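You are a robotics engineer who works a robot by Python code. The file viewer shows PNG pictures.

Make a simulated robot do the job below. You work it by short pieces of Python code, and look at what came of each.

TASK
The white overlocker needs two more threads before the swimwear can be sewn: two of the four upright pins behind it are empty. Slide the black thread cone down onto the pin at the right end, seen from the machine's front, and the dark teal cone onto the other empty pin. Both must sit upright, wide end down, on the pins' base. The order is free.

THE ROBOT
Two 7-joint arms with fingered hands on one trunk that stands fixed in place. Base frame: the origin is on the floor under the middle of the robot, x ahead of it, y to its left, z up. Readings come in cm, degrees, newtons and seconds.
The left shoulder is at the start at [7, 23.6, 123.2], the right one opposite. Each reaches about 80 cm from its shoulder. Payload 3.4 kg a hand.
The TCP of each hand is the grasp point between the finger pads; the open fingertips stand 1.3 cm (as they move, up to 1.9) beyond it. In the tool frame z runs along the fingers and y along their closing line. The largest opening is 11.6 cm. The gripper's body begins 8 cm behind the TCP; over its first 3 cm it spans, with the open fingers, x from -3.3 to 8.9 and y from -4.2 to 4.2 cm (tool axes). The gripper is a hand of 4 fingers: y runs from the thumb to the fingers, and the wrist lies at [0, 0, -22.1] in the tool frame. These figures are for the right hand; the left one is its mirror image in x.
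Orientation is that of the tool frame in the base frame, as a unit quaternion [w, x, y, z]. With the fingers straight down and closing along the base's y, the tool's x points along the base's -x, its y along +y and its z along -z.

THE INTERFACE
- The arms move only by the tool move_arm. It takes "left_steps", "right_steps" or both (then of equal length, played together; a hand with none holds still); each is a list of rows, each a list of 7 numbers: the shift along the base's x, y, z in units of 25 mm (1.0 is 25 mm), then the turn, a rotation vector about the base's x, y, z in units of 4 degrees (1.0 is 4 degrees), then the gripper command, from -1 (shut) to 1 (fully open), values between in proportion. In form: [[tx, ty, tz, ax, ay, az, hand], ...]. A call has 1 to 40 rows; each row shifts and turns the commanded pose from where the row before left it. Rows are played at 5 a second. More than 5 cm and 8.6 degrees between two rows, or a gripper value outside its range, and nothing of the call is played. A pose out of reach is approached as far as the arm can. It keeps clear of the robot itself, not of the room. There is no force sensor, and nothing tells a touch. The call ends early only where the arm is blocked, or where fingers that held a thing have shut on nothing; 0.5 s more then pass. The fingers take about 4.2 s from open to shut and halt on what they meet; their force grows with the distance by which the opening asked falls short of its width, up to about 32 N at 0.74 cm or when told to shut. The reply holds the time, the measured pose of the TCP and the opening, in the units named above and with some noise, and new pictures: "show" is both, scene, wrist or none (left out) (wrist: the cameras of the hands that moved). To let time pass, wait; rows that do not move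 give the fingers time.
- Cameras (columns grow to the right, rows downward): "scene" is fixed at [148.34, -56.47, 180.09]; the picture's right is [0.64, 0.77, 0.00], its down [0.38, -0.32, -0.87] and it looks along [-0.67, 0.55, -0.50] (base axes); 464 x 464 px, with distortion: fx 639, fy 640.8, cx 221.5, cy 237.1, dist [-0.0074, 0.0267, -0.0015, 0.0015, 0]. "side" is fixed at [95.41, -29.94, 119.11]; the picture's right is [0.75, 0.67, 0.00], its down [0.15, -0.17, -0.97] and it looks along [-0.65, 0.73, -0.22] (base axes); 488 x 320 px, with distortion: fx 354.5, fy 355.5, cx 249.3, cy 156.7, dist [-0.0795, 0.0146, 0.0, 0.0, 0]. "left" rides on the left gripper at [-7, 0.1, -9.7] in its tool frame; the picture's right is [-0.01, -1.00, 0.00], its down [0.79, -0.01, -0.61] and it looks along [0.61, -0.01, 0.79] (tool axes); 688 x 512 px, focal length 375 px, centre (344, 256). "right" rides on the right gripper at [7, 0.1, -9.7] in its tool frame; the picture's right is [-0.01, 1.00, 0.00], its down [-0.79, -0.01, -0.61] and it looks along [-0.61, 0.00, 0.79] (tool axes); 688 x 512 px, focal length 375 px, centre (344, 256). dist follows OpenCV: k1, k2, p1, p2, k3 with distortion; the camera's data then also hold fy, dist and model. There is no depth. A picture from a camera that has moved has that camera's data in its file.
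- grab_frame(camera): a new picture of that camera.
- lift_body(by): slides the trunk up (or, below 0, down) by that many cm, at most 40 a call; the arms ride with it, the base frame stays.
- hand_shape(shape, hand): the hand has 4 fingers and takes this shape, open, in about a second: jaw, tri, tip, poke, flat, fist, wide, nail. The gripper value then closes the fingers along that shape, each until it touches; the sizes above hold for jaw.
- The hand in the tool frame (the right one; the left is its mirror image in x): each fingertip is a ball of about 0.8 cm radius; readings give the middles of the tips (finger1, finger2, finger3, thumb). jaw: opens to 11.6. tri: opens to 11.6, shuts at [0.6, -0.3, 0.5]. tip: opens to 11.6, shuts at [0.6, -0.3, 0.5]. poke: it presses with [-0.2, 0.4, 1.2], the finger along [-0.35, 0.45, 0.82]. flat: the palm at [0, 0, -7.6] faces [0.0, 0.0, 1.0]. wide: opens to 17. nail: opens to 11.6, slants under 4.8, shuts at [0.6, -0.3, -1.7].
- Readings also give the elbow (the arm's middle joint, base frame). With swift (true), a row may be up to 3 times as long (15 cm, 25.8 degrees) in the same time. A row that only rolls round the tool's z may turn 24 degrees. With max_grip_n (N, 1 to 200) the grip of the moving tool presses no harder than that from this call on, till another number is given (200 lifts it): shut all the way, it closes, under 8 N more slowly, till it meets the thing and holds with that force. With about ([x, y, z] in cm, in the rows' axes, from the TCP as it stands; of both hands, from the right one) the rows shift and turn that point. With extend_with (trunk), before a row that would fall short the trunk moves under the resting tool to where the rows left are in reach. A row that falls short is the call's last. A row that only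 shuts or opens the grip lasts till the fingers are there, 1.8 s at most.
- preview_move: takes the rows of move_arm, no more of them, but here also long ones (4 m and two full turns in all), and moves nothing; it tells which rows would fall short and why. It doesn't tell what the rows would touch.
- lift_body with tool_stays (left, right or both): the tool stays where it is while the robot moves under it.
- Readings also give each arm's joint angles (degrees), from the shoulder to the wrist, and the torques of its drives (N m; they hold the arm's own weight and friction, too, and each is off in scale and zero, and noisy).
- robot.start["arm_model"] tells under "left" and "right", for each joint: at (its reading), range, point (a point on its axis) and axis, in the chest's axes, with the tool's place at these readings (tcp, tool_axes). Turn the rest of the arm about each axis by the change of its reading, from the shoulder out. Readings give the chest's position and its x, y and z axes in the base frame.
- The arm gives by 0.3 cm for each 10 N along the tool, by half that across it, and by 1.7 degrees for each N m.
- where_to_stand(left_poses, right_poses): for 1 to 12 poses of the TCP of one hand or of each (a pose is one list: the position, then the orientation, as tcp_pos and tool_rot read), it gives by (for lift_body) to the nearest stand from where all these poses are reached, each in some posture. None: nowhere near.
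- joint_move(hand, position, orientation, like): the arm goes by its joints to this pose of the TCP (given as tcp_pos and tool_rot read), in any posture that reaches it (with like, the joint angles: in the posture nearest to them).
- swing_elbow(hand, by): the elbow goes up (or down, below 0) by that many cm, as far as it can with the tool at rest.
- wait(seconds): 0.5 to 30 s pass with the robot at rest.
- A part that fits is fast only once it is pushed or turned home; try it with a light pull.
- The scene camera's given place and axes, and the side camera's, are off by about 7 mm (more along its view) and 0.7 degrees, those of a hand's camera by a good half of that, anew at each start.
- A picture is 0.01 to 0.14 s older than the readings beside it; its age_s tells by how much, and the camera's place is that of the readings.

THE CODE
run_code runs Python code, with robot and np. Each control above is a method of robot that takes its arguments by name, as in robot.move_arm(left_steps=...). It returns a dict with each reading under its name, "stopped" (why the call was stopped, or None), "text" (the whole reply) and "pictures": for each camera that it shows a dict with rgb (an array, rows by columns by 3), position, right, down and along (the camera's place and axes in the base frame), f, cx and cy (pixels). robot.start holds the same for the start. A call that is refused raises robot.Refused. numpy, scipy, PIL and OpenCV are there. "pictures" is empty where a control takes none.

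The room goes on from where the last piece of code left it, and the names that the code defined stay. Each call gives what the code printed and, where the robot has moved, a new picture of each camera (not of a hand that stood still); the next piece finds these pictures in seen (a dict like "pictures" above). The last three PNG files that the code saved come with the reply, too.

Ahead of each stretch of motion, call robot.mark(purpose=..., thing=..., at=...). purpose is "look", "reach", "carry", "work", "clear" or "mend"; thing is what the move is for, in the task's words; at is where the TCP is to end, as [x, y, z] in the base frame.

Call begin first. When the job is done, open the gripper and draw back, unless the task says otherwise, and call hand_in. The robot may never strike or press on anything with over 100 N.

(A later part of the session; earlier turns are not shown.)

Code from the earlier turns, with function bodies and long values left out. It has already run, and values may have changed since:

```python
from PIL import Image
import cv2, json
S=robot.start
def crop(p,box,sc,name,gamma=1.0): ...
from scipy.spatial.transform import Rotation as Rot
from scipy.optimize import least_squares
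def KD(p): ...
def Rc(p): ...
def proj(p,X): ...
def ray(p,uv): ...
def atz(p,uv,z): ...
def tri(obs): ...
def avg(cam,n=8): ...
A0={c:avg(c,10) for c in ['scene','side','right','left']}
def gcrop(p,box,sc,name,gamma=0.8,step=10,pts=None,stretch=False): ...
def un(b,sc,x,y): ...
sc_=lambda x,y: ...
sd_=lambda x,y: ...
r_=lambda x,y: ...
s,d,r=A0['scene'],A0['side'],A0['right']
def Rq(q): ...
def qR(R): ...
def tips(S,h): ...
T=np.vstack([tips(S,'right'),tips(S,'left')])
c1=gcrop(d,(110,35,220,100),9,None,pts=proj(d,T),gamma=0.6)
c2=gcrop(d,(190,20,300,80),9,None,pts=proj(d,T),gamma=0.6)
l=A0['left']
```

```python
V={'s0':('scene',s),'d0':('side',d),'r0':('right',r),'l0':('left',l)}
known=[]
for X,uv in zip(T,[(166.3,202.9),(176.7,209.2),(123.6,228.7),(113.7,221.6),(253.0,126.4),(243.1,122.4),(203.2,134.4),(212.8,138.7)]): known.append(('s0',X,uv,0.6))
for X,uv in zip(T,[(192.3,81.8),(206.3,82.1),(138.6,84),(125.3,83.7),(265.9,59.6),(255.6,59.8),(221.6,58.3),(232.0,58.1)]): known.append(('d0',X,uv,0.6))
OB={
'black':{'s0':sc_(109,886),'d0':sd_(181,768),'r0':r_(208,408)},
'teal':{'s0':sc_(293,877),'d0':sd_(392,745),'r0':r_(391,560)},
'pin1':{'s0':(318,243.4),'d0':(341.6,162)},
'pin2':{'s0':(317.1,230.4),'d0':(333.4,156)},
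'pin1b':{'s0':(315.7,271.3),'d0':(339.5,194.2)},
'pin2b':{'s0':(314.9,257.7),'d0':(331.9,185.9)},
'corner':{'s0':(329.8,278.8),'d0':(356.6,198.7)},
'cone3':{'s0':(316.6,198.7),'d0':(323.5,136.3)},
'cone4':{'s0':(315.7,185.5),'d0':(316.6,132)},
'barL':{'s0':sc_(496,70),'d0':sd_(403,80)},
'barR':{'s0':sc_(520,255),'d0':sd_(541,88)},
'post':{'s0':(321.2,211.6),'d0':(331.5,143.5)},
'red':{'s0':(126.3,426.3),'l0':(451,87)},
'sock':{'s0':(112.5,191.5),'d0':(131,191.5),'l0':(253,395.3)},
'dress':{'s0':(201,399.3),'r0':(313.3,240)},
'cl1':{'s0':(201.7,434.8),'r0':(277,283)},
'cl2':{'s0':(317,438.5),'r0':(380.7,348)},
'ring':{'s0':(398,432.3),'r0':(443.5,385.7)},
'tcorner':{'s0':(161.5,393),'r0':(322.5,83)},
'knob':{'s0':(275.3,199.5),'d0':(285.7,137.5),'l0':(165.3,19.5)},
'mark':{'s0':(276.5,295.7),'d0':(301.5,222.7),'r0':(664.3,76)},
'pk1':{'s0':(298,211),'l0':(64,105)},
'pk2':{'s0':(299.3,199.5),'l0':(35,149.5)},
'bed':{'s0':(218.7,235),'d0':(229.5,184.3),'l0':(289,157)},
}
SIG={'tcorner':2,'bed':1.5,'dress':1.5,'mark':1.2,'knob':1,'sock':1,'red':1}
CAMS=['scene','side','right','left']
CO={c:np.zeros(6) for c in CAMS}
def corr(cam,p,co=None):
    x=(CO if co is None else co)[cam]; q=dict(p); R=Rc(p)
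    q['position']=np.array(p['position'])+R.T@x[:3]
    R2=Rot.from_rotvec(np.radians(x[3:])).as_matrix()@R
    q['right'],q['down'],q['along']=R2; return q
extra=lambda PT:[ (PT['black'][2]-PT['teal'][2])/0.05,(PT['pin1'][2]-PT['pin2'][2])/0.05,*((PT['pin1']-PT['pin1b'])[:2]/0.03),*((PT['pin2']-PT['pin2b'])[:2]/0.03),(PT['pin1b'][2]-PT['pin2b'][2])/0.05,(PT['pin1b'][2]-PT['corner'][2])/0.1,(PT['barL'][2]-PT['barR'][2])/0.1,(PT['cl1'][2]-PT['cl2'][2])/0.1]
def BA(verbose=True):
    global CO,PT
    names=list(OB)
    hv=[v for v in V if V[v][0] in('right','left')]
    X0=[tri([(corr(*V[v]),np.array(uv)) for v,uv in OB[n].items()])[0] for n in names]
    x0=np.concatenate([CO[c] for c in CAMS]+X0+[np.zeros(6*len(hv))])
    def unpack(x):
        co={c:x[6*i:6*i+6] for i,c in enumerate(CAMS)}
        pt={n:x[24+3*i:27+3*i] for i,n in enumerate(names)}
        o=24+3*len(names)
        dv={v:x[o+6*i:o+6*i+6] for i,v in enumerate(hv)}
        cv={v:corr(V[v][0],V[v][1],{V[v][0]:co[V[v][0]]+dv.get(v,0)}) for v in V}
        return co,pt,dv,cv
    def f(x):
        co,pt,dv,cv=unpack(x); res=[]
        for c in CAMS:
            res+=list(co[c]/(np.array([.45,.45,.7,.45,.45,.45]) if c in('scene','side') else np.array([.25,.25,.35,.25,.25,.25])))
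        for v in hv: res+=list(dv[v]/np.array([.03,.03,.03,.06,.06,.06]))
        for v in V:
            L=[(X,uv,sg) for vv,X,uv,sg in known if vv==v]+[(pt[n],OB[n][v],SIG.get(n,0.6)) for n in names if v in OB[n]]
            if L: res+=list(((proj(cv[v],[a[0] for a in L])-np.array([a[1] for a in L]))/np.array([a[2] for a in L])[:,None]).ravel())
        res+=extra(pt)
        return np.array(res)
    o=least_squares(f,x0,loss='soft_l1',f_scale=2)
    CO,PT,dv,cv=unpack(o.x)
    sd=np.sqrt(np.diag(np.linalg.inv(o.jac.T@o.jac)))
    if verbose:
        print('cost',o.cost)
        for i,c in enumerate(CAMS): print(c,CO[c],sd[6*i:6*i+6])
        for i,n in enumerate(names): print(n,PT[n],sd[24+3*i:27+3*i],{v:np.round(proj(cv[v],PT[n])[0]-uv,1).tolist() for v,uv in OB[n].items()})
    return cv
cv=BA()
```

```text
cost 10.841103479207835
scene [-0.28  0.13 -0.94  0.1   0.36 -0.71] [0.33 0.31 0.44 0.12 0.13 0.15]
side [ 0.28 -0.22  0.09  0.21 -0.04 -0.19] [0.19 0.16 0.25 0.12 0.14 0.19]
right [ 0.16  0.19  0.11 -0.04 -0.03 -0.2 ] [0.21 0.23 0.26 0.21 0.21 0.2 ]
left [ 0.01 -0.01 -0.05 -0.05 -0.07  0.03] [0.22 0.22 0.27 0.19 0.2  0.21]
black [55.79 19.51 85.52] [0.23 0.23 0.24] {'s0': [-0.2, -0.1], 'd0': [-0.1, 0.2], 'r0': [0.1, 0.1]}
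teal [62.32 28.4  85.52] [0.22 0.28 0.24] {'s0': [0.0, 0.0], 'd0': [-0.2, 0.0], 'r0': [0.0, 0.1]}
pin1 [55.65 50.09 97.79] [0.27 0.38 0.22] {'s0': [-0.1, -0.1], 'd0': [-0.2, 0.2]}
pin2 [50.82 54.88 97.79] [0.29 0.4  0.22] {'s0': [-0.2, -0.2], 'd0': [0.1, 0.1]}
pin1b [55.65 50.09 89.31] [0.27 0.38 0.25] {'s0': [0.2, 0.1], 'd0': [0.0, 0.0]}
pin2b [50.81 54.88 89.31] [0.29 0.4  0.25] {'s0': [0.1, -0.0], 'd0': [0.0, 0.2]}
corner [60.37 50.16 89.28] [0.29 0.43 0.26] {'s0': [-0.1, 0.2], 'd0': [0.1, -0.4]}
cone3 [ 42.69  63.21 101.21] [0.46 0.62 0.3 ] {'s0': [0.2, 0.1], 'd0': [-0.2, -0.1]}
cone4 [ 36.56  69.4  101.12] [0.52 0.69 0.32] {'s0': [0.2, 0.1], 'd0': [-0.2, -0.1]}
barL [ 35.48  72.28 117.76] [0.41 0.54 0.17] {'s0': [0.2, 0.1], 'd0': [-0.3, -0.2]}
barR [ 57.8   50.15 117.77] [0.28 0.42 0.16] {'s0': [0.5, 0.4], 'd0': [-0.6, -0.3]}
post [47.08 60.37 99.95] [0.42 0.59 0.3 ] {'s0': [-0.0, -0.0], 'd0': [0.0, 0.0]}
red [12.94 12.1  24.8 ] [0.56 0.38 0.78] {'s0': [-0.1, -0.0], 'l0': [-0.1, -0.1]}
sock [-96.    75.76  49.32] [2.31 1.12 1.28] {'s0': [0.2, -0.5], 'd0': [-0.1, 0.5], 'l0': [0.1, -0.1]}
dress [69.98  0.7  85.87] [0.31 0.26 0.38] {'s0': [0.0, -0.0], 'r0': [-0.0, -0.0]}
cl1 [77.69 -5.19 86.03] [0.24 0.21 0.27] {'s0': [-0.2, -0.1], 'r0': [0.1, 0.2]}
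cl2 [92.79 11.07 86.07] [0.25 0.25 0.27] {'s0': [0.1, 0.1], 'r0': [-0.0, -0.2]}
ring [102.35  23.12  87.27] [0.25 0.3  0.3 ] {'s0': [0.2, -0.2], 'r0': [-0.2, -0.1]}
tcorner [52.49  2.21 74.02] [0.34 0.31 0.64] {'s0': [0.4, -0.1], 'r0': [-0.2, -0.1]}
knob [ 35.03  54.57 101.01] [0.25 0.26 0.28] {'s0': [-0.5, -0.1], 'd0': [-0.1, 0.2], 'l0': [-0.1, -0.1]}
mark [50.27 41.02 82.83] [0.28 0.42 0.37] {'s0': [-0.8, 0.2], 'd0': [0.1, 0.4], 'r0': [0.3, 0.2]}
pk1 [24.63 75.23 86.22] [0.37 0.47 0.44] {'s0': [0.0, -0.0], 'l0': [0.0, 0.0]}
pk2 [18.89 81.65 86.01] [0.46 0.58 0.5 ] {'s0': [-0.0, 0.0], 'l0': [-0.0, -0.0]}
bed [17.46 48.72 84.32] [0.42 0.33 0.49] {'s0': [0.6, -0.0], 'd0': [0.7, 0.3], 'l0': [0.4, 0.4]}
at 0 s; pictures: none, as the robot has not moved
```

```python
ang=np.radians(45.2)
U=np.array([np.sin(ang),-np.cos(ang),0]);W=np.array([np.cos(ang),np.sin(ang),0]);Z=np.array([0,0,1.])
M=np.array([U,W,Z])
for n in ['black','teal','pin1','pin2','corner','post','cone3','cone4','barL','barR','knob','mark','bed','tcorner','dress']: print(n,M@PT[n])
def atu(p,uv,u):
    o,dd=ray(p,uv); return o+dd*(u-o@U)/(dd@U)
for n,a,b in [('top rear R',(285.8,236),(308,155.5)),('top front R',(254,233.5),(277.5,154.5)),('seam front',(244.3,265),(266.3,191)),('seam rear',(283.5,266.7),(307,191)),('bottom front R',(214.5,312.5),(235,249)),('plate front R',(285,276.7),(311.5,199)),('shoulder',(213,308),(233,245))]:
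    X,e=tri([(cv['s0'],np.array(a)),(cv['d0'],np.array(b))]); print(n,M@X,e)
print('wall',M@atz(cv['d0'],(480,315),74),M@atz(cv['s0'],(404,408),74))
for z in [120,130,140,150]: print('shelf',z,M@atz(cv['s0'],(365.5,173),z),M@atz(cv['s0'],(427,463),z))
def circ(c,rad,n=36):
    t=np.linspace(0,2*np.pi,n,endpoint=False); return np.array(c)+rad*np.c_[np.cos(t),np.sin(t),0*t]
def conepts(top,H=11.5,rb=2.55,rt=2.05,hs=1.1,rs=1.15):
    top=np.array(top); return np.vstack([circ(top,rs),circ(top-[0,0,hs],rt),circ(top-[0,0,H],rb)])
cp=np.vstack([conepts(PT['black']),conepts(PT['teal'])])
gcrop(r,(420,80,550,205),8,'a.png',gamma=0.6,pts=proj(cv['r0'],cp))
gcrop(d,(240,235,340,315),10,'b.png',gamma=0.6,pts=proj(cv['d0'],cp))
gcrop(d,(220,125,360,255),8,'c.png',gamma=0.9)
```

```text
black [25.84 53.15 85.52]
teal [24.21 64.07 85.52]
pin1 [ 4.19 74.76 97.79]
pin2 [-2.61 74.75 97.79]
corner [ 7.49 78.13 89.28]
post [-9.13 76.01 99.95]
cone3 [-14.25  74.93 101.21]
cone4 [-22.96  75.01 101.12]
barL [-25.76  76.29 117.76]
barR [  5.67  76.31 117.77]
knob [-13.59  63.4  101.01]
mark [ 6.77 64.53 82.83]
bed [-21.94  46.88  84.32]
tcorner [35.68 38.55 74.02]
dress [49.16 49.81 85.87]
top rear R [ 3.62 66.42 99.41] [array([-0.56, -0.45]), array([0.61, 0.41])]
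top front R [  4.21  58.48 100.04] [array([0.02, 0.01]), array([-0.02, -0.01])]
seam front [ 4.3  55.92 90.63] [array([-0.49, -0.35]), array([0.54, 0.33])]
seam rear [ 4.08 66.26 90.35] [array([-0.12, -0.11]), array([0.13, 0.11])]
bottom front R [ 4.78 47.81 75.16] [array([-0.42, -0.31]), array([0.46, 0.3 ])]
plate front R [ 7.26 66.71 89.34] [array([-0.09, -0.1 ]), array([0.11, 0.09])]
shoulder [ 3.47 47.3  75.67] [array([-0.32, -0.23]), array([0.36, 0.22])]
wall [34.15 94.91 74.  ] [36.19 94.34 74.  ]
shelf 120 [  9.84  83.93 120.  ] [ 92.36  82.64 120.  ]
shelf 130 [ 32.36  80.68 130.  ] [101.22  79.6  130.  ]
shelf 140 [ 54.88  77.42 140.  ] [110.09  76.56 140.  ]
shelf 150 [ 77.4   74.17 150.  ] [118.96  73.52 150.  ]
at 0 s; pictures: a.png, b.png, c.png
```

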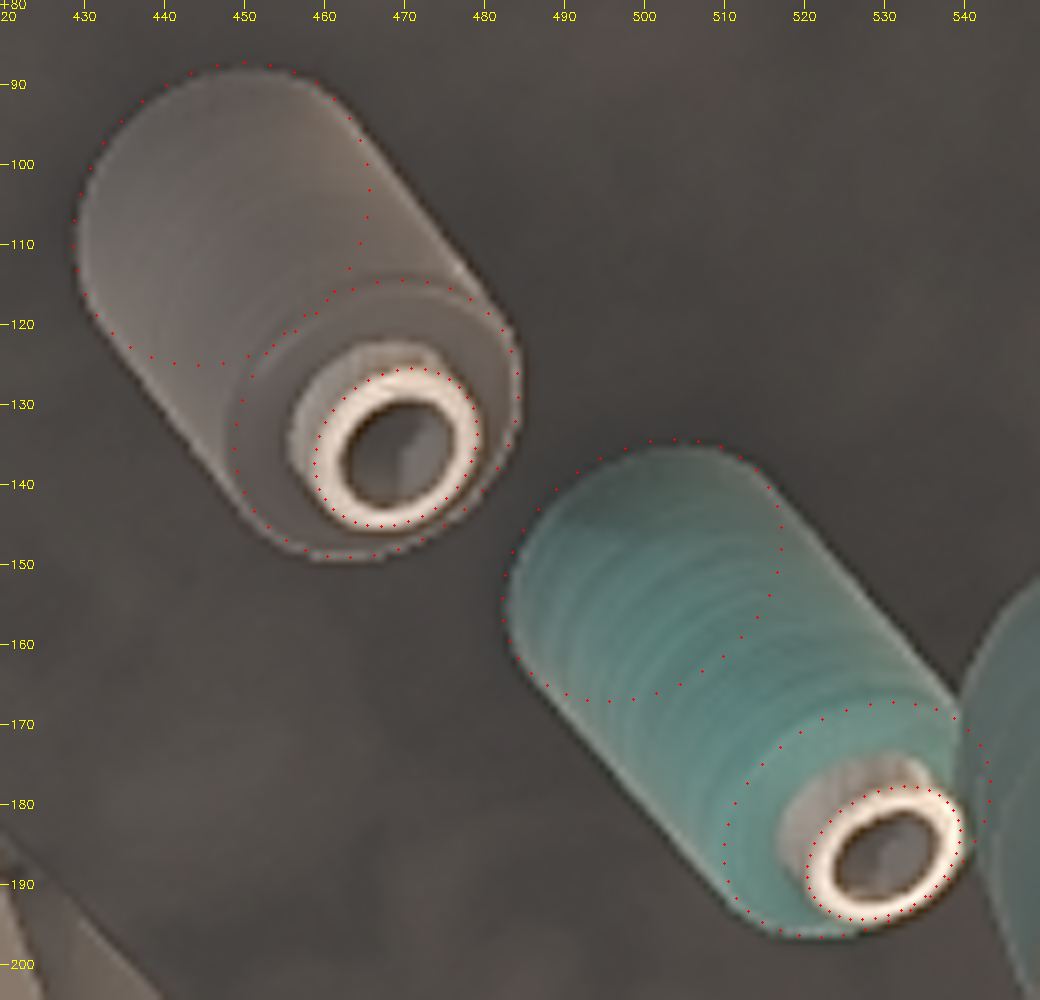

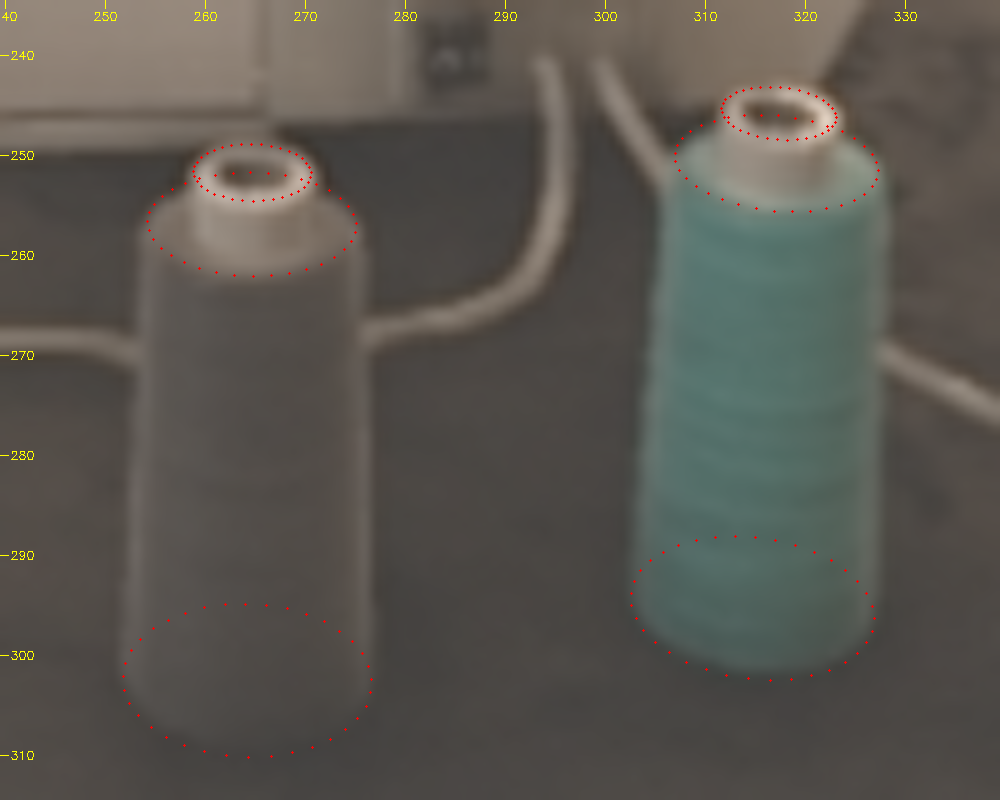

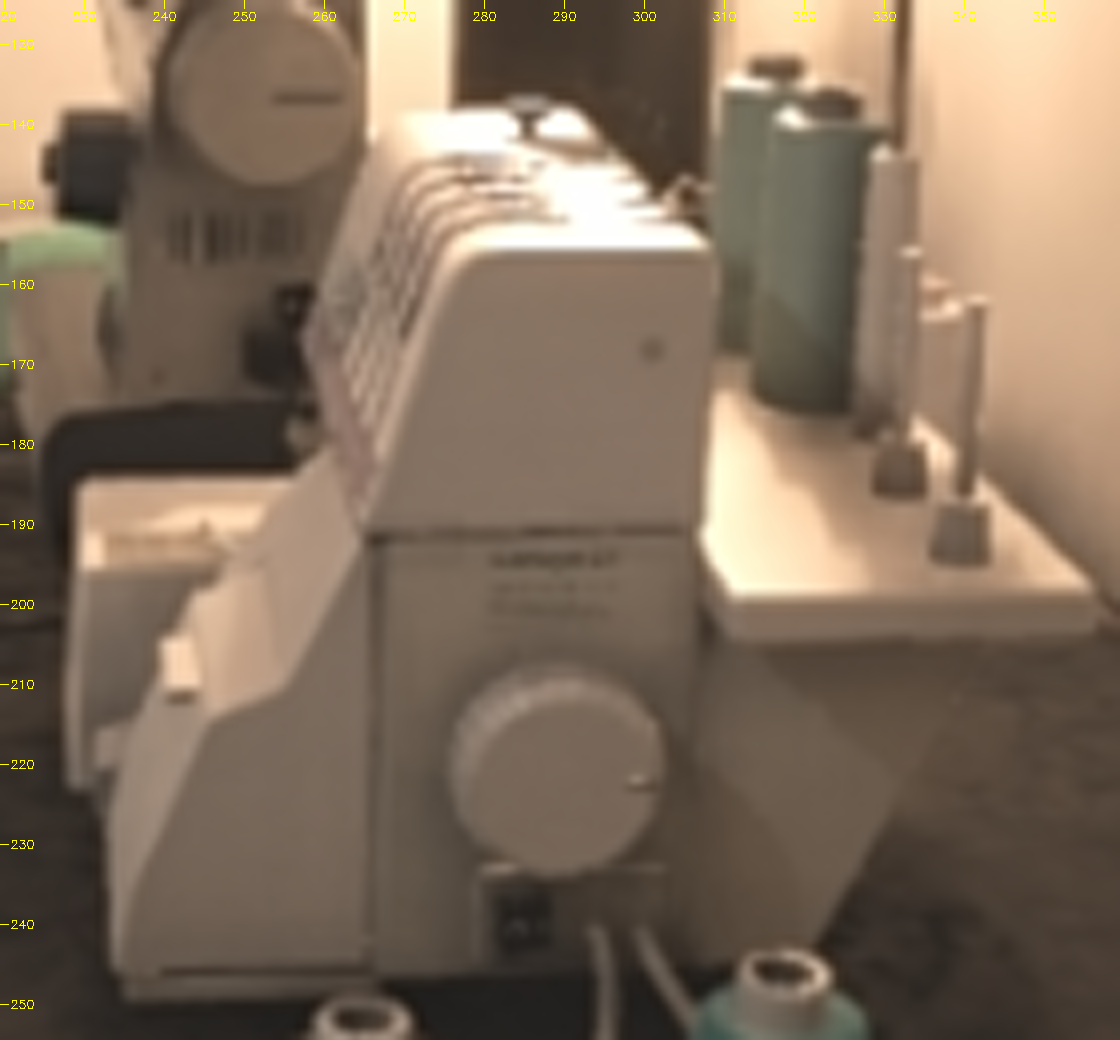

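```python
def Rtool(yaw,pitch):
    y,p=np.radians([yaw,pitch]); f=np.array([np.cos(y),np.sin(y),0])
    z=f*np.cos(p)-Z*np.sin(p); x=-(f*np.sin(p)+Z*np.cos(p)); return np.c_[x,np.cross(z,x),z]
def seg(a,b,r,n=6): return [(*(np.array(a)+(np.array(b)-np.array(a))*t),r) for t in np.linspace(0,1,n)]
def handmodel(w):
    h=w/2+.8; G={}
    G['fing']=sum([seg((sx*1.9,sy*2.6,-8),(sx*1.9,sy*(3.9+0.25*h),-4.5),1.1)+seg((sx*1.9,sy*(3.9+0.25*h),-4.5),(sx*1.9,sy*h,-1.5),0.9)+seg((sx*1.9,sy*h,-1.5),(sx*1.9,sy*h,.5),0.8) for sx in(1,-1) for sy in(1,-1)],[])
    G['palm']=[(x,y,z,0.8) for x in np.linspace(-2.5,2.5,5) for y in np.linspace(-3.4,3.4,7) for z in np.linspace(-8.4,-11.5,4)]
    G['wrist']=seg((0,0,-13),(0,0,-19),3.7)+[(0,0,-22.1,5.5)]
    G['cam']=[(x,y,z,0.3) for x in(-5,-8.6) for y in(-1.8,0,1.8) for z in(-8.3,-11.5)]
    return {k:np.array(v) for k,v in G.items()}
def dbox(P,lo,hi):
    q=np.maximum(np.array(lo)-P,P-np.array(hi)); return np.linalg.norm(np.maximum(q,0),axis=1)+np.minimum(q.max(1),0)
def dseg(P,a,b,r):
    a,b=np.array(a,float),np.array(b,float);t=np.clip((P-a)@(b-a)/((b-a)@(b-a)),0,1); return np.linalg.norm(P-a-t[:,None]*(b-a),axis=1)-r
OBS={'mach':lambda P:dbox(P,(-23,57,74),(4.4,66.6,100.2)),'machlow':lambda P:np.minimum(dbox(P,(-23,46.5,74),(4.8,66.6,85)),dbox(P,(-23,52,74),(4.6,66.6,91))),
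'wheel':lambda P:dbox(P,(4,58,79),(7,65,86.5)),
'plate':lambda P:dbox(P,(-27,66,88),(7.5,78.2,89.3)),'bar':lambda P:dbox(P,(-26,75.8,116.6),(6,76.7,118.1)),
'post':lambda P:np.minimum(dseg(P,(-9.3,76.1,89),(-9.3,76.1,99.5),1),dseg(P,(-9.3,76.1,89),(-9.3,76.1,118),.4)),'cone3':lambda P:dseg(P,(-14.5,74.9,89),(-14.5,74.9,99),2.4),'table':lambda P:P[:,2]-74}
def coneobs(top): 
    t=M@top; return lambda P:dseg(P,t-[0,0,10],t-[0,0,1.8],2.3)
def clear(pos,R,w,ex={}):
    out={}
    for g,A in handmodel(w).items():
        P=(pos+A[:,:3]@R.T)@M.T
        for n,f in {**OBS,**ex}.items(): out[g+'-'+n]=round(float((f(P)-A[:,3]).min()),1)
    return sorted(out.items(),key=lambda a:a[1])
AM=S['arm_model']['left']
def fk(q):
    R=np.eye(3);t=np.zeros(3);pts=[]
    for i in range(7):
        p=np.array(AM['point'][i]);a=np.array(AM['axis'][i]); pts.append(R@p+t)
        Ri=Rot.from_rotvec(a/np.linalg.norm(a)*np.radians(q[i]-AM['at'][i])).as_matrix()
        t=t+R@(p-Ri@p);R=R@Ri
    return R@np.array(AM['tcp'])+t,R@np.array(AM['tool_axes']).T,np.array(pts)
for pitch in [10,20,30,35,40,45]:
  for yaw in [45,75,90,105,115,125]:
    R=Rtool(yaw,pitch); o=[]
    for pin in ['pin2','pin1']:
        p=PT[pin].copy();p[2]=89.3+8
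        ex={'teal':coneobs(PT['pin2']+[0,0,3])} if pin=='pin1' else {}
        o+=[clear(p,R,5.8,ex)[0],[a for a in clear(p+[0,0,9.3],R,4.4) if 'bar' in a[0]][0],round(np.linalg.norm((p-22.1*R[:,2])[:2]-[7,23.6]),1)]
    print(pitch,yaw,o)
```

```text
10 45 [('wrist-mach', -4.3), ('fing-bar', 7.3), np.float64(32.6), ('palm-mach', -4.2), ('fing-bar', 7.3), np.float64(35.1)]
10 75 [('wrist-mach', -4.3), ('cam-bar', 5.7), np.float64(39.5), ('fing-mach', -0.6), ('cam-bar', 6.4), np.float64(43.4)]
10 90 [('palm-mach', -2.7), ('cam-bar', 4.2), np.float64(44.8), ('fing-mach', 0.2), ('cam-bar', 5.9), np.float64(48.9)]
10 105 [('palm-mach', -0.6), ('cam-bar', 2.6), np.float64(50.5), ('fing-mach', 1.0), ('cam-bar', 5.3), np.float64(54.6)]
10 115 [('fing-mach', 0.9), ('cam-bar', 1.4), np.float64(54.3), ('fing-mach', 1.9), ('cam-bar', 5.0), np.float64(58.2)]
10 125 [('fing-mach', 1.5), ('cam-bar', 0.2), np.float64(57.9), ('fing-mach', 2.9), ('cam-bar', 4.8), np.float64(61.7)]
20 45 [('palm-mach', -2.5), ('cam-bar', 5.6), np.float64(33.5), ('palm-mach', -2.5), ('cam-bar', 5.6), np.float64(36.0)]
20 75 [('palm-mach', -2.8), ('cam-bar', 4.1), np.float64(40.0), ('fing-mach', -0.6), ('cam-bar', 4.6), np.float64(43.8)]
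20 90 [('palm-mach', -2.5), ('cam-bar', 2.9), np.float64(45.1), ('fing-mach', 0.2), ('cam-bar', 4.0), np.float64(49.0)]
20 105 [('palm-mach', -0.6), ('cam-bar', 1.6), np.float64(50.5), ('fing-mach', 1.1), ('cam-bar', 3.5), np.float64(54.4)]
20 115 [('fing-mach', 0.8), ('cam-bar', 0.7), np.float64(54.0), ('fing-mach', 1.7), ('cam-bar', 3.2), np.float64(57.9)]
20 125 [('fing-mach', 1.4), ('cam-bar', -0.2), np.float64(57.5), ('fing-mach', 2.6), ('cam-bar', 3.0), np.float64(61.3)]
30 45 [('palm-mach', -1.2), ('cam-bar', 3.6), np.float64(35.1), ('palm-mach', -1.2), ('cam-bar', 3.6), np.float64(37.4)]
30 75 [('palm-mach', -1.7), ('cam-bar', 2.4), np.float64(40.9), ('fing-mach', -0.5), ('cam-bar', 2.6), np.float64(44.4)]
30 90 [('palm-mach', -1.1), ('cam-bar', 1.5), np.float64(45.5), ('fing-mach', 0.2), ('cam-bar', 2.1), np.float64(49.2)]
30 105 [('palm-mach', -0.5), ('cam-bar', 0.7), np.float64(50.4), ('fing-mach', 1.1), ('cam-bar', 1.6), np.float64(54.2)]
30 115 [('fing-mach', 0.8), ('cam-bar', 0.1), np.float64(53.7), ('fing-mach', 1.8), ('cam-bar', 1.3), np.float64(57.5)]
30 125 [('fing-mach', 1.4), ('cam-bar', -0.2), np.float64(57.0), ('fing-mach', 2.5), ('cam-bar', 1.1), np.float64(60.6)]
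35 45 [('palm-mach', -0.9), ('cam-bar', 2.6), np.float64(36.1), ('palm-mach', -0.9), ('cam-bar', 2.6), np.float64(38.4)]
35 75 [('palm-mach', -0.9), ('cam-bar', 1.5), np.float64(41.5), ('fing-mach', -0.3), ('cam-bar', 1.6), np.float64(44.9)]
35 90 [('palm-mach', -0.9), ('cam-bar', 0.8), np.float64(45.8), ('fing-mach', 0.3), ('cam-bar', 1.1), np.float64(49.4)]
35 105 [('palm-mach', -0.0), ('cam-bar', 0.2), np.float64(50.4), ('fing-mach', 1.1), ('cam-bar', 0.6), np.float64(54.1)]
35 115 [('fing-mach', 0.9), ('cam-bar', 0.0), np.float64(53.6), ('fing-mach', 2.0), ('cam-bar', 0.3), np.float64(57.2)]
35 125 [('fing-mach', 1.5), ('cam-bar', 0.0), np.float64(56.6), ('fing-mach', 2.4), ('cam-bar', 0.2), np.float64(60.2)]
40 45 [('palm-mach', -0.2), ('cam-bar', 1.6), np.float64(37.2), ('palm-mach', -0.2), ('cam-bar', 1.6), np.float64(39.4)]
40 75 [('fing-mach', -0.3), ('cam-bar', 0.7), np.float64(42.2), ('fing-teal', -0.3), ('cam-bar', 0.7), np.float64(45.4)]
40 90 [('palm-mach', -0.2), ('cam-bar', 0.3), np.float64(46.1), ('fing-mach', 0.3), ('cam-bar', 0.3), np.float64(49.6)]
40 105 [('fing-mach', 0.5), ('cam-bar', 0.1), np.float64(50.5), ('fing-mach', 1.1), ('cam-bar', 0.1), np.float64(54.0)]
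40 115 [('fing-mach', 0.9), ('palm-bar', -0.0), np.float64(53.4), ('fing-teal', 1.9), ('cam-bar', 0.1), np.float64(56.9)]
40 125 [('fing-mach', 1.5), ('wrist-bar', -0.2), np.float64(56.3), ('fing-mach', 2.4), ('cam-bar', 0.1), np.float64(59.7)]
45 45 [('palm-mach', 0.5), ('cam-bar', 0.6), np.float64(38.5), ('fing-teal', -0.1), ('cam-bar', 0.6), np.float64(40.6)]
45 75 [('fing-mach', 0.2), ('cam-bar', 0.2), np.float64(42.9), ('fing-teal', -0.3), ('cam-bar', 0.2), np.float64(46.0)]
45 90 [('fing-mach', 0.4), ('cam-bar', 0.2), np.float64(46.5), ('fing-teal', 0.2), ('cam-bar', 0.2), np.float64(49.8)]
45 105 [('fing-mach', 0.6), ('cam-bar', 0.2), np.float64(50.5), ('fing-mach', 1.0), ('cam-bar', 0.2), np.float64(53.9)]
45 115 [('fing-mach', 1.0), ('palm-bar', -0.7), np.float64(53.2), ('fing-teal', 1.8), ('cam-bar', 0.2), np.float64(56.6)]
45 125 [('fing-mach', 1.5), ('wrist-bar', -0.9), np.float64(55.9), ('fing-mach', 2.5), ('cam-bar', 0.2), np.float64(59.2)]
at 0 s; pictures: none, as the robot has not moved
```

```python
def Rt(yaw,pitch): return Rtool(yaw,pitch)@np.diag([-1,-1,1.])
for pitch in [55,60,63,66,70]:
  for yaw in [35,45,60]:
    R=Rt(yaw,pitch); o=[]
    for pin in ['pin2','pin1']:
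        p=PT[pin].copy();p[2]=89.3+8.8; p=p-0.5*R[:,2]
        ex={'teal':coneobs(PT['pin2']+[0,0,3])} if pin=='pin1' else {}
        o+=[clear(p,R,5.0,ex)[:2],clear(p+[0,0,9.3],R,3.1)[0]]
    print(pitch,yaw,o)
from scipy.interpolate import PchipInterpolator, CubicSpline
CUR={'p':np.array(S['left_tcp_pos'],float),'yaw':180.,'pitch':90.,'g':1.0}
gv=lambda w:w/11.6*2-1
def plan(wps,n,cur=None,ease=True):
    c=cur or CUR
    A=np.array([[*c['p'],c['yaw'],c['pitch'],c['g']]]+[[*w[0],w[1],w[2],w[3]] for w in wps],float)
    dl=np.sqrt((np.diff(A[:,:3],axis=0)**2).sum(1)+(np.diff(A[:,3:5],axis=0)**2).sum(1)*0.4**2)+1e-6
    t=np.r_[0,np.cumsum(dl)]/dl.sum()
    v=np.ones(n)
    if ease and n>=6: v[0]=v[-1]=.35;v[1]=v[-2]=.7
    elif ease and n>=3: v[0]=v[-1]=.6
    Q=PchipInterpolator(t,A)(np.clip(np.r_[0,np.cumsum(v)]/v.sum(),0,1))
    rows=[]
    for a,b in zip(Q[:-1],Q[1:]):
        rv=Rot.from_matrix(Rt(b[3],b[4])@Rt(a[3],a[4]).T).as_rotvec()
        rows.append([float(x) for x in [*((b[:3]-a[:3])/2.5),*(np.degrees(rv)/4),np.clip(b[5],-1,1)]])
    return rows,Q
print(Rt(180,90))
PIT=63
gp=lambda top,yaw:np.array([top[0],top[1],74.1+8.8])-0.5*Rt(yaw,PIT)[:,2]
G=gp(PT['teal'],15)
wps=[((42,38,117),85,76,1),((53,33,108),50,68,1),(G+[0,0,9],15,PIT,gv(6.5)),(G,15,PIT,gv(6.5))]
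rows,Q=plan(wps,36)
print(robot.preview_move(left_steps=rows)['text'])
for q in Q[::3]: print(q,clear(q[:3],Rt(q[3],q[4]),(q[5]+1)*5.8,{'black':coneobs(PT['black'])})[0])
R=Rt(45,PIT)
print(robot.where_to_stand(left_poses=[[*map(float,G),*qR(Rt(15,PIT))],[*map(float,gp(PT['black'],15)),*qR(Rt(15,PIT))]]+[[float(PT[n][0]),float(PT[n][1]),z,*qR(R)] for n in('pin1','pin2') for z in(98,109)])['text'])
```

```text
55 35 [[('cam-mach', -0.1), ('fing-post', 1.1)], ('fing-post', 1.2), [('cam-mach', -0.1), ('fing-teal', 0.3)], ('fing-bar', 2.6)]
55 45 [[('cam-mach', -0.1), ('fing-post', 1.6)], ('fing-post', 1.9), [('cam-mach', -0.1), ('fing-teal', 0.7)], ('fing-bar', 3.1)]
55 60 [[('cam-mach', -0.1), ('fing-post', 1.4)], ('fing-bar', 2.4), [('fing-teal', 0.2), ('cam-mach', 0.9)], ('palm-bar', 2.8)]
60 35 [[('fing-post', 0.8), ('cam-mach', 0.9)], ('fing-post', 1.0), [('fing-teal', 0.3), ('cam-mach', 0.9)], ('palm-bar', 1.9)]
60 45 [[('cam-mach', 0.9), ('fing-post', 1.4)], ('fing-post', 1.6), [('fing-teal', 0.7), ('cam-mach', 0.9)], ('fing-bar', 2.5)]
60 60 [[('cam-mach', 0.9), ('fing-post', 1.3)], ('palm-bar', 1.6), [('fing-teal', 0.2), ('cam-mach', 1.3)], ('palm-bar', 2.1)]
63 35 [[('fing-post', 0.7), ('cam-mach', 1.5)], ('fing-post', 0.9), [('fing-teal', 0.3), ('cam-mach', 1.5)], ('palm-bar', 1.4)]
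63 45 [[('fing-post', 1.2), ('cam-mach', 1.5)], ('fing-post', 1.4), [('fing-teal', 0.7), ('cam-mach', 1.5)], ('palm-bar', 2.0)]
63 60 [[('fing-post', 1.3), ('cam-mach', 1.5)], ('palm-bar', 1.1), [('fing-teal', 0.2), ('cam-mach', 1.8)], ('palm-bar', 1.6)]
66 35 [[('fing-post', 0.6), ('cam-mach', 2.1)], ('fing-post', 0.9), [('fing-teal', 0.3), ('cam-mach', 2.1)], ('palm-bar', 1.0)]
66 45 [[('fing-post', 1.1), ('cam-mach', 2.1)], ('fing-post', 1.2), [('fing-teal', 0.7), ('cam-mach', 2.1)], ('palm-bar', 1.6)]
66 60 [[('fing-post', 1.3), ('cam-mach', 2.1)], ('palm-bar', 0.7), [('fing-teal', 0.2), ('cam-mach', 2.3)], ('palm-bar', 1.1)]
70 35 [[('fing-post', 0.6), ('palm-post', 2.3)], ('palm-bar', 0.3), [('fing-teal', 0.3), ('cam-mach', 2.9)], ('palm-bar', 0.3)]
70 45 [[('fing-post', 0.8), ('palm-post', 2.7)], ('palm-bar', 0.9), [('fing-teal', 0.8), ('cam-mach', 2.9)], ('palm-bar', 0.9)]
70 60 [[('fing-post', 1.3), ('cam-mach', 2.9)], ('palm-bar', 0.1), [('fing-teal', 0.2), ('fing-mach', 3.0)], ('palm-bar', 0.5)]
[[-1.  0. -0.]
 [ 0.  1.  0.]
 [ 0.  0. -1.]]
left hand would fall short: row 32, 33, 34, 35, 36 (row 32: joint 1, 2 at its end (1 is at the shoulder); short by 1.6 cm and 0.0 degrees; another posture of the arm reaches the last pose; with extend_with the robot looks for a place from which the rows are in reach)
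left fingertips at the last pose, as now bent (base frame): [[62.3, 21.4, 82.2], [65.6, 22.3, 83.9], [62.2, 35.0, 83.9], [58.9, 34.2, 82.2]]
[ 30.93  41.44 123.76 180.    90.     1.  ] ('fing-post', 18.4)
[ 31.69  41.35 123.58 164.72  88.18   1.  ] ('fing-bar', 17.3)
[ 33.38  40.92 122.72 143.62  85.44   1.  ] ('fing-bar', 16.1)
[ 35.64  40.21 121.31 123.96  82.61   1.  ] ('fing-bar', 14.8)
[ 38.31  39.3  119.52 105.71  79.7    1.  ] ('fing-bar', 13.5)
[ 41.27  38.26 117.5   88.84  76.72   1.  ] ('fing-bar', 12.8)
[ 44.95  36.79 114.95  73.57  73.5    1.  ] ('fing-bar', 13.3)
[ 49.73  34.58 111.22  59.92  70.1    1.  ] ('fing-mach', 9.1)
[ 53.94  32.54 106.93  46.63  67.44   0.98] ('fing-mach', 6.3)
[ 58.16  30.4  102.01  30.61  65.07   0.64] ('fing-mach', 8.9)
[61.44 28.69 96.23 17.68 63.34  0.22] ('fing-black', 10.2)
[62.1  28.34 89.3  15.   63.    0.12] ('fing-black', 5.5)
[62.1  28.34 83.35 15.   63.    0.12] ('fing-black', 2.4)
by: 0.0
at 0 s; pictures: scene, side
```

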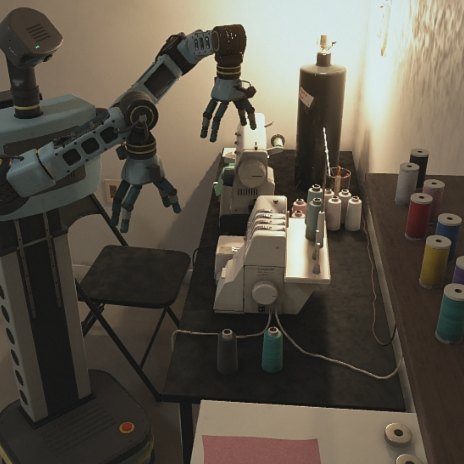

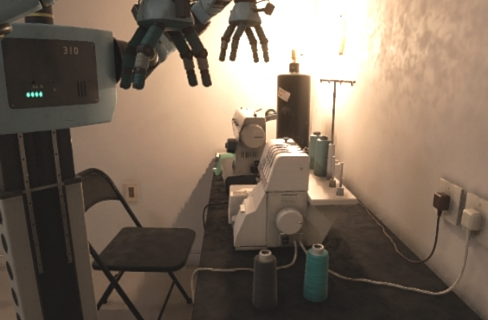

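```python
CH=np.array(S['chest position']);CR=np.array(S['chest axes']).T
def fkb(q):
    p,R,pts=fk(q); return CH+CR@p,CR@R,CH+pts@CR.T
print(fkb(S['left_joint angles']))
lo,hi=np.array(AM['range']).T
def ik(p,R,q0,ez=None):
    def f(q):
        a,B,pts=fkb(q)
        return np.r_[a-p,np.degrees(Rot.from_matrix(B@R.T).as_rotvec())*.5,(q-q0)*1e-3,0 if ez is None else (pts[3,2]-ez)*.1]
    o=least_squares(f,np.clip(q0,lo+.1,hi-.1),bounds=(lo,hi)); return o.x,np.abs(o.fun[:6]).max()
q0=np.array([60,40,-50,80,100,-60,-40.])
for nm,p,R,ezs in [('teal',G,Rt(15,PIT),(110,115,120,125)),('black',gp(PT['black'],15),Rt(15,PIT),(110,115,120,125)),('hover2',np.r_[PT['pin2'][:2],108],Rt(45,PIT),(115,120,125,130)),('seat2',np.r_[PT['pin2'][:2],98.5],Rt(45,PIT),(115,120,125,130)),('mid',np.array([42,38,117.]),Rt(85,76),(120,125,130,135))]:
    for ez in ezs:
        q,e=ik(p,R,q0,ez); print(nm,ez,q,round(e,2),fkb(q)[2][3])
qs=np.array(S['left_joint angles'])
q1,e=ik(np.array([42,38,117.]),Rt(85,76),q0,128)
for t in np.linspace(0,1,11):
    a,B,pts=fkb(qs+(q1-qs)*t); print(a,B[:,2],pts[3],clear(a,B,11.6)[0])
```

```text
(array([ 30.69,  41.16, 124.07]), array([[-1., -0.,  0.],
       [-0.,  1.,  0.],
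       [-0.,  0., -1.]]), array([[  6.94,  16.86, 123.28],
       [  6.94,  23.55, 123.28],
       [  4.82,  30.64, 126.83],
       [  2.43,  47.29, 136.41],
       [ 11.62,  46.91, 140.65],
       [ 30.63,  41.13, 146.21],
       [ 30.65,  41.14, 140.71]]))
teal 110 [ 51.92  38.9  -67.01  73.12  41.34 -61.51 -36.76] 0.0 [ 25.68  38.69 110.01]
teal 115 [ 68.98  41.02 -94.69  73.12  53.65 -52.65 -27.11] 0.0 [ 27.85  39.36 114.98]
teal 120 [  85.63   36.64 -122.42   73.13   66.05  -41.91  -18.64] 0.0 [ 30.13  37.95 119.95]
teal 125 [  97.67   26.45 -147.     73.16   79.88  -29.38  -12.04] 0.01 [ 32.21  34.35 124.25]
black 110 [ 53.2   39.12 -77.61  91.68  35.04 -70.29 -15.87] 0.0 [ 25.7   38.65 110.  ]
black 115 [ 70.02  39.41 -99.82  91.68  43.79 -62.77  -5.91] 0.0 [ 28.3   38.75 114.98]
black 120 [  85.59   34.76 -120.98   91.69   51.73  -53.84    3.6 ] 0.0 [ 30.62  37.14 119.96]
black 125 [  98.71   24.82 -140.94   91.7    59.54  -42.48   13.99] 0.0 [ 32.56  33.41 124.94]
hover2 115 [ 34.37  65.1   -9.17  92.    47.18 -98.48 -45.17] 0.0 [ 15.99  48.17 115.03]
hover2 120 [ 49.08  77.09 -34.45  92.    60.11 -89.09 -38.26] 0.0 [ 14.28  49.85 120.03]
hover2 125 [ 109.43   81.74 -103.95   92.     70.72  -79.72  -33.96] 0.0 [ 13.46  50.22 124.84]
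hover2 130 [ 145.82   76.66 -147.     91.96   78.26  -72.51  -31.89] 0.02 [ 13.32  49.81 128.39]
seat2 115 [ 23.02  69.99 -16.76  91.8   50.37 -81.13 -37.38] 0.0 [ 13.42  48.97 115.03]
seat2 120 [ 49.13  79.96 -52.53  91.8   60.46 -72.28 -31.12] 0.0 [ 13.36  50.09 120.01]
seat2 125 [ 117.14   79.71 -129.68   91.81   69.72  -62.95  -26.43] 0.0 [ 14.04  50.07 124.86]
seat2 130 [ 130.94   76.38 -147.     91.74   73.29  -59.25  -25.01] 0.02 [ 14.52  49.77 126.66]
mid 120 [ 117.11   70.91  -93.95  107.5    92.55 -115.     28.96] 0.07 [ 17.39  48.47 128.4 ]
mid 125 [ 117.52   70.8   -94.39  107.41   92.68 -115.     28.96] 0.03 [ 17.4   48.45 128.48]
mid 130 [ 127.81   70.1  -106.31  107.35   95.28 -111.9    28.74] 0.0 [ 16.82  48.34 129.92]
mid 135 [ 154.34   63.28 -138.76  107.36  104.19 -100.79   26.76] 0.0 [ 14.94  47.14 134.94]
[ 30.69  41.16 124.07] [ 0.  0. -1.] [  2.43  47.29 136.41] ('fing-bar', 18.9)
[ 30.56  42.82 122.34] [ 0.02 -0.06 -1.  ] [  2.03  48.56 133.6 ] ('fing-bar', 17.1)
[ 30.9   43.67 120.4 ] [ 0.02 -0.1  -0.99] [  2.38  49.57 130.91] ('fing-bar', 15.7)
[ 31.7   43.79 118.51] [ 0.02 -0.14 -0.99] [  3.4   50.31 128.5 ] ('fing-post', 14.5)
[ 32.91  43.3  116.87] [ 0.01 -0.16 -0.99] [  4.99  50.78 126.56] ('fing-bar', 14.0)
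[ 34.38  42.39 115.61] [-0.   -0.16 -0.99] [  7.01  50.98 125.19] ('fing-mach', 13.2)
[ 36.    41.23 114.83] [-0.01 -0.13 -0.99] [  9.28  50.92 124.49] ('fing-mach', 12.6)
[ 37.65  40.04 114.57] [-0.02 -0.07 -1.  ] [ 11.64  50.62 124.51] ('fing-mach', 12.6)
[ 39.24  39.   114.83] [-0.02  0.01 -1.  ] [ 13.89  50.09 125.22] ('fing-bar', 12.9)
[ 40.71  38.28 115.63] [-0.    0.12 -0.99] [ 15.87  49.35 126.59] ('fing-bar', 12.9)
[ 42.  38. 117.] [ 0.02  0.24 -0.97] [ 17.41  48.43 128.52] ('fing-bar', 12.7)
at 0 s; pictures: none, as the robot has not moved
```

```python
p1=np.array([48,35,116.]);R1=Rt(70,72)
q1,e=ik(p1,R1,q0,122);print(q1,e)
cl=[clear(*fkb(qs+(q1-qs)*t)[:2],11.6)[0] for t in np.linspace(0,1,11)];print(cl)
def show(o):
    print(o['stopped'],'t',o['clock'])
    for k in ['left_tcp_pos','left_width','left_fingertips','left_joint angles','left_joint torques','left_elbow','chest position']: print(k,np.array(o[k]).tolist())
    print('pos err',np.array(o['left_tcp_pos'])-CUR['p'],'rot err',np.degrees(Rot.from_matrix(Rq(o['left_tool_rot'])@Rt(CUR['yaw'],CUR['pitch']).T).as_rotvec()))
if e<0.05 and min(c[1] for c in cl)>8:
    robot.mark(purpose='reach',thing='dark teal thread cone',at=[float(x) for x in G])
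    o=robot.joint_move(hand='left',position=p1.tolist(),orientation=qR(R1),like=q1.tolist())
    CUR.update(p=p1,yaw=70.,pitch=72.)
    show(o)
```

```text
[  99.98   59.92  -78.12  100.47   80.7  -115.     15.62] 0.04133045595473561
[('fing-bar', 18.9), ('fing-post', 16.4), ('fing-post', 14.4), ('fing-bar', 13.0), ('fing-bar', 12.1), ('fing-bar', 11.5), ('fing-bar', 10.9), ('fing-bar', 10.7), ('fing-bar', 10.9), ('fing-bar', 12.4), ('fing-mach', 14.1)]
None t 3.0
left_tcp_pos [48.08, 35.1, 115.93]
left_width 11.59
left_fingertips [[-1.89, 6.57, 0.53], [1.87, 6.57, 0.5], [1.97, -6.65, 0.48], [-1.9, -6.68, 0.55]]
left_joint angles [100.9, 60.0, -78.4, 101.0, 81.6, -115.5, 16.4]
left_joint torques [14.72, -2.28, 4.92, -0.62, -0.18, -0.14, 0.06]
left_elbow [22.69, 45.86, 126.69]
chest position [0.42, 0.06, 123.18]
pos err [ 0.08  0.1  -0.07] rot err [-0.31  0.08  0.05]
at 3 s; pictures: scene, left, side
```

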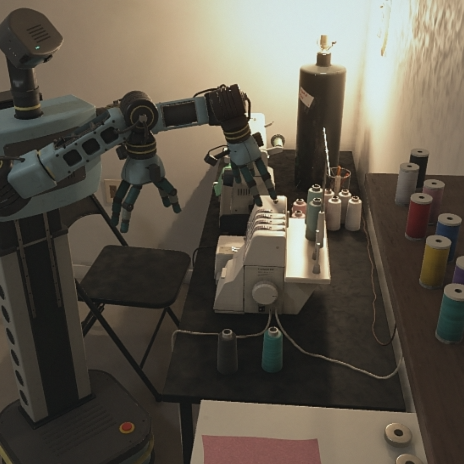

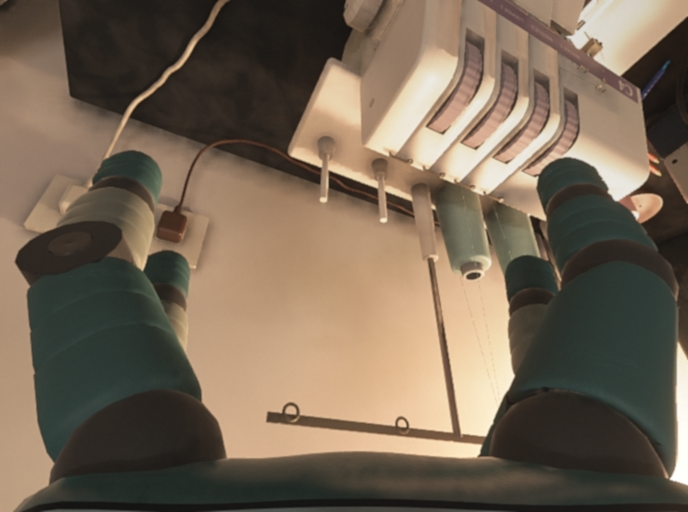

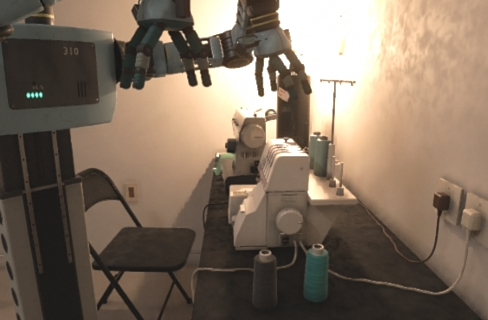

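```python
def snap(n=6):
    out={};rd=[]
    for cam in ['scene','side','left']:
        os_=[robot.grab_frame(camera=cam) for i in range(n)]
        ps=[o['pictures'][cam] for o in os_]
        q=dict(ps[-1]); q['rgb']=np.mean([p['rgb'].astype(np.float32) for p in ps],0)
        for k in ['position','right','down','along']: q[k]=np.mean([p[k] for p in ps],0)
        out[cam]=q
    return out,os_
A1,os_=snap(); o1=o
print(os_[0].keys(), [x['pictures']['left']['position'] for x in os_])
l1=A1['left'];c=corr('left',l1)
nm=['pin1','pin2','pin1b','pin2b','corner','cone3','post','barR']
print(dict(zip(nm,proj(c,[PT[n] for n in nm]))))
gcrop(l1,(275,110,505,295),6,'a.png',gamma=1,pts=proj(c,[PT[n] for n in nm]))
gcrop(l1,(250,380,480,460),6,'b.png',gamma=1,pts=proj(c,[PT[n] for n in nm]))
T1=tips(o1,'left')
c1=gcrop(A1['scene'],(195,110,295,215),8,None,pts=proj(cv['s0'],T1),gamma=0.6)
c2=gcrop(A1['side'],(225,10,325,105),8,None,pts=proj(cv['d0'],T1),gamma=0.6)
Image.fromarray(np.vstack([c1,c2])).save('c.png')
```

```text
dict_keys(['stopped', 'text', 'taken', 'pictures']) [array([ 44.93,  25.95, 123.13]), array([ 44.93,  25.95, 123.13]), array([ 44.93,  25.95, 123.13]), array([ 44.93,  25.95, 123.13]), array([ 44.93,  25.95, 123.13]), array([ 44.93,  25.95, 123.13])]
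{'pin1': array([322.39, 197.07]), 'pin2': array([383.55, 217.22]), 'pin1b': array([325.23, 140.44]), 'pin2b': array([379.39, 161.5 ]), 'corner': array([286.55, 152.05]), 'cone3': array([477.08, 272.77]), 'post': array([430.98, 256.62]), 'barR': array([282.36, 420.82])}
at 3 s; pictures: a.png, b.png, c.png
```

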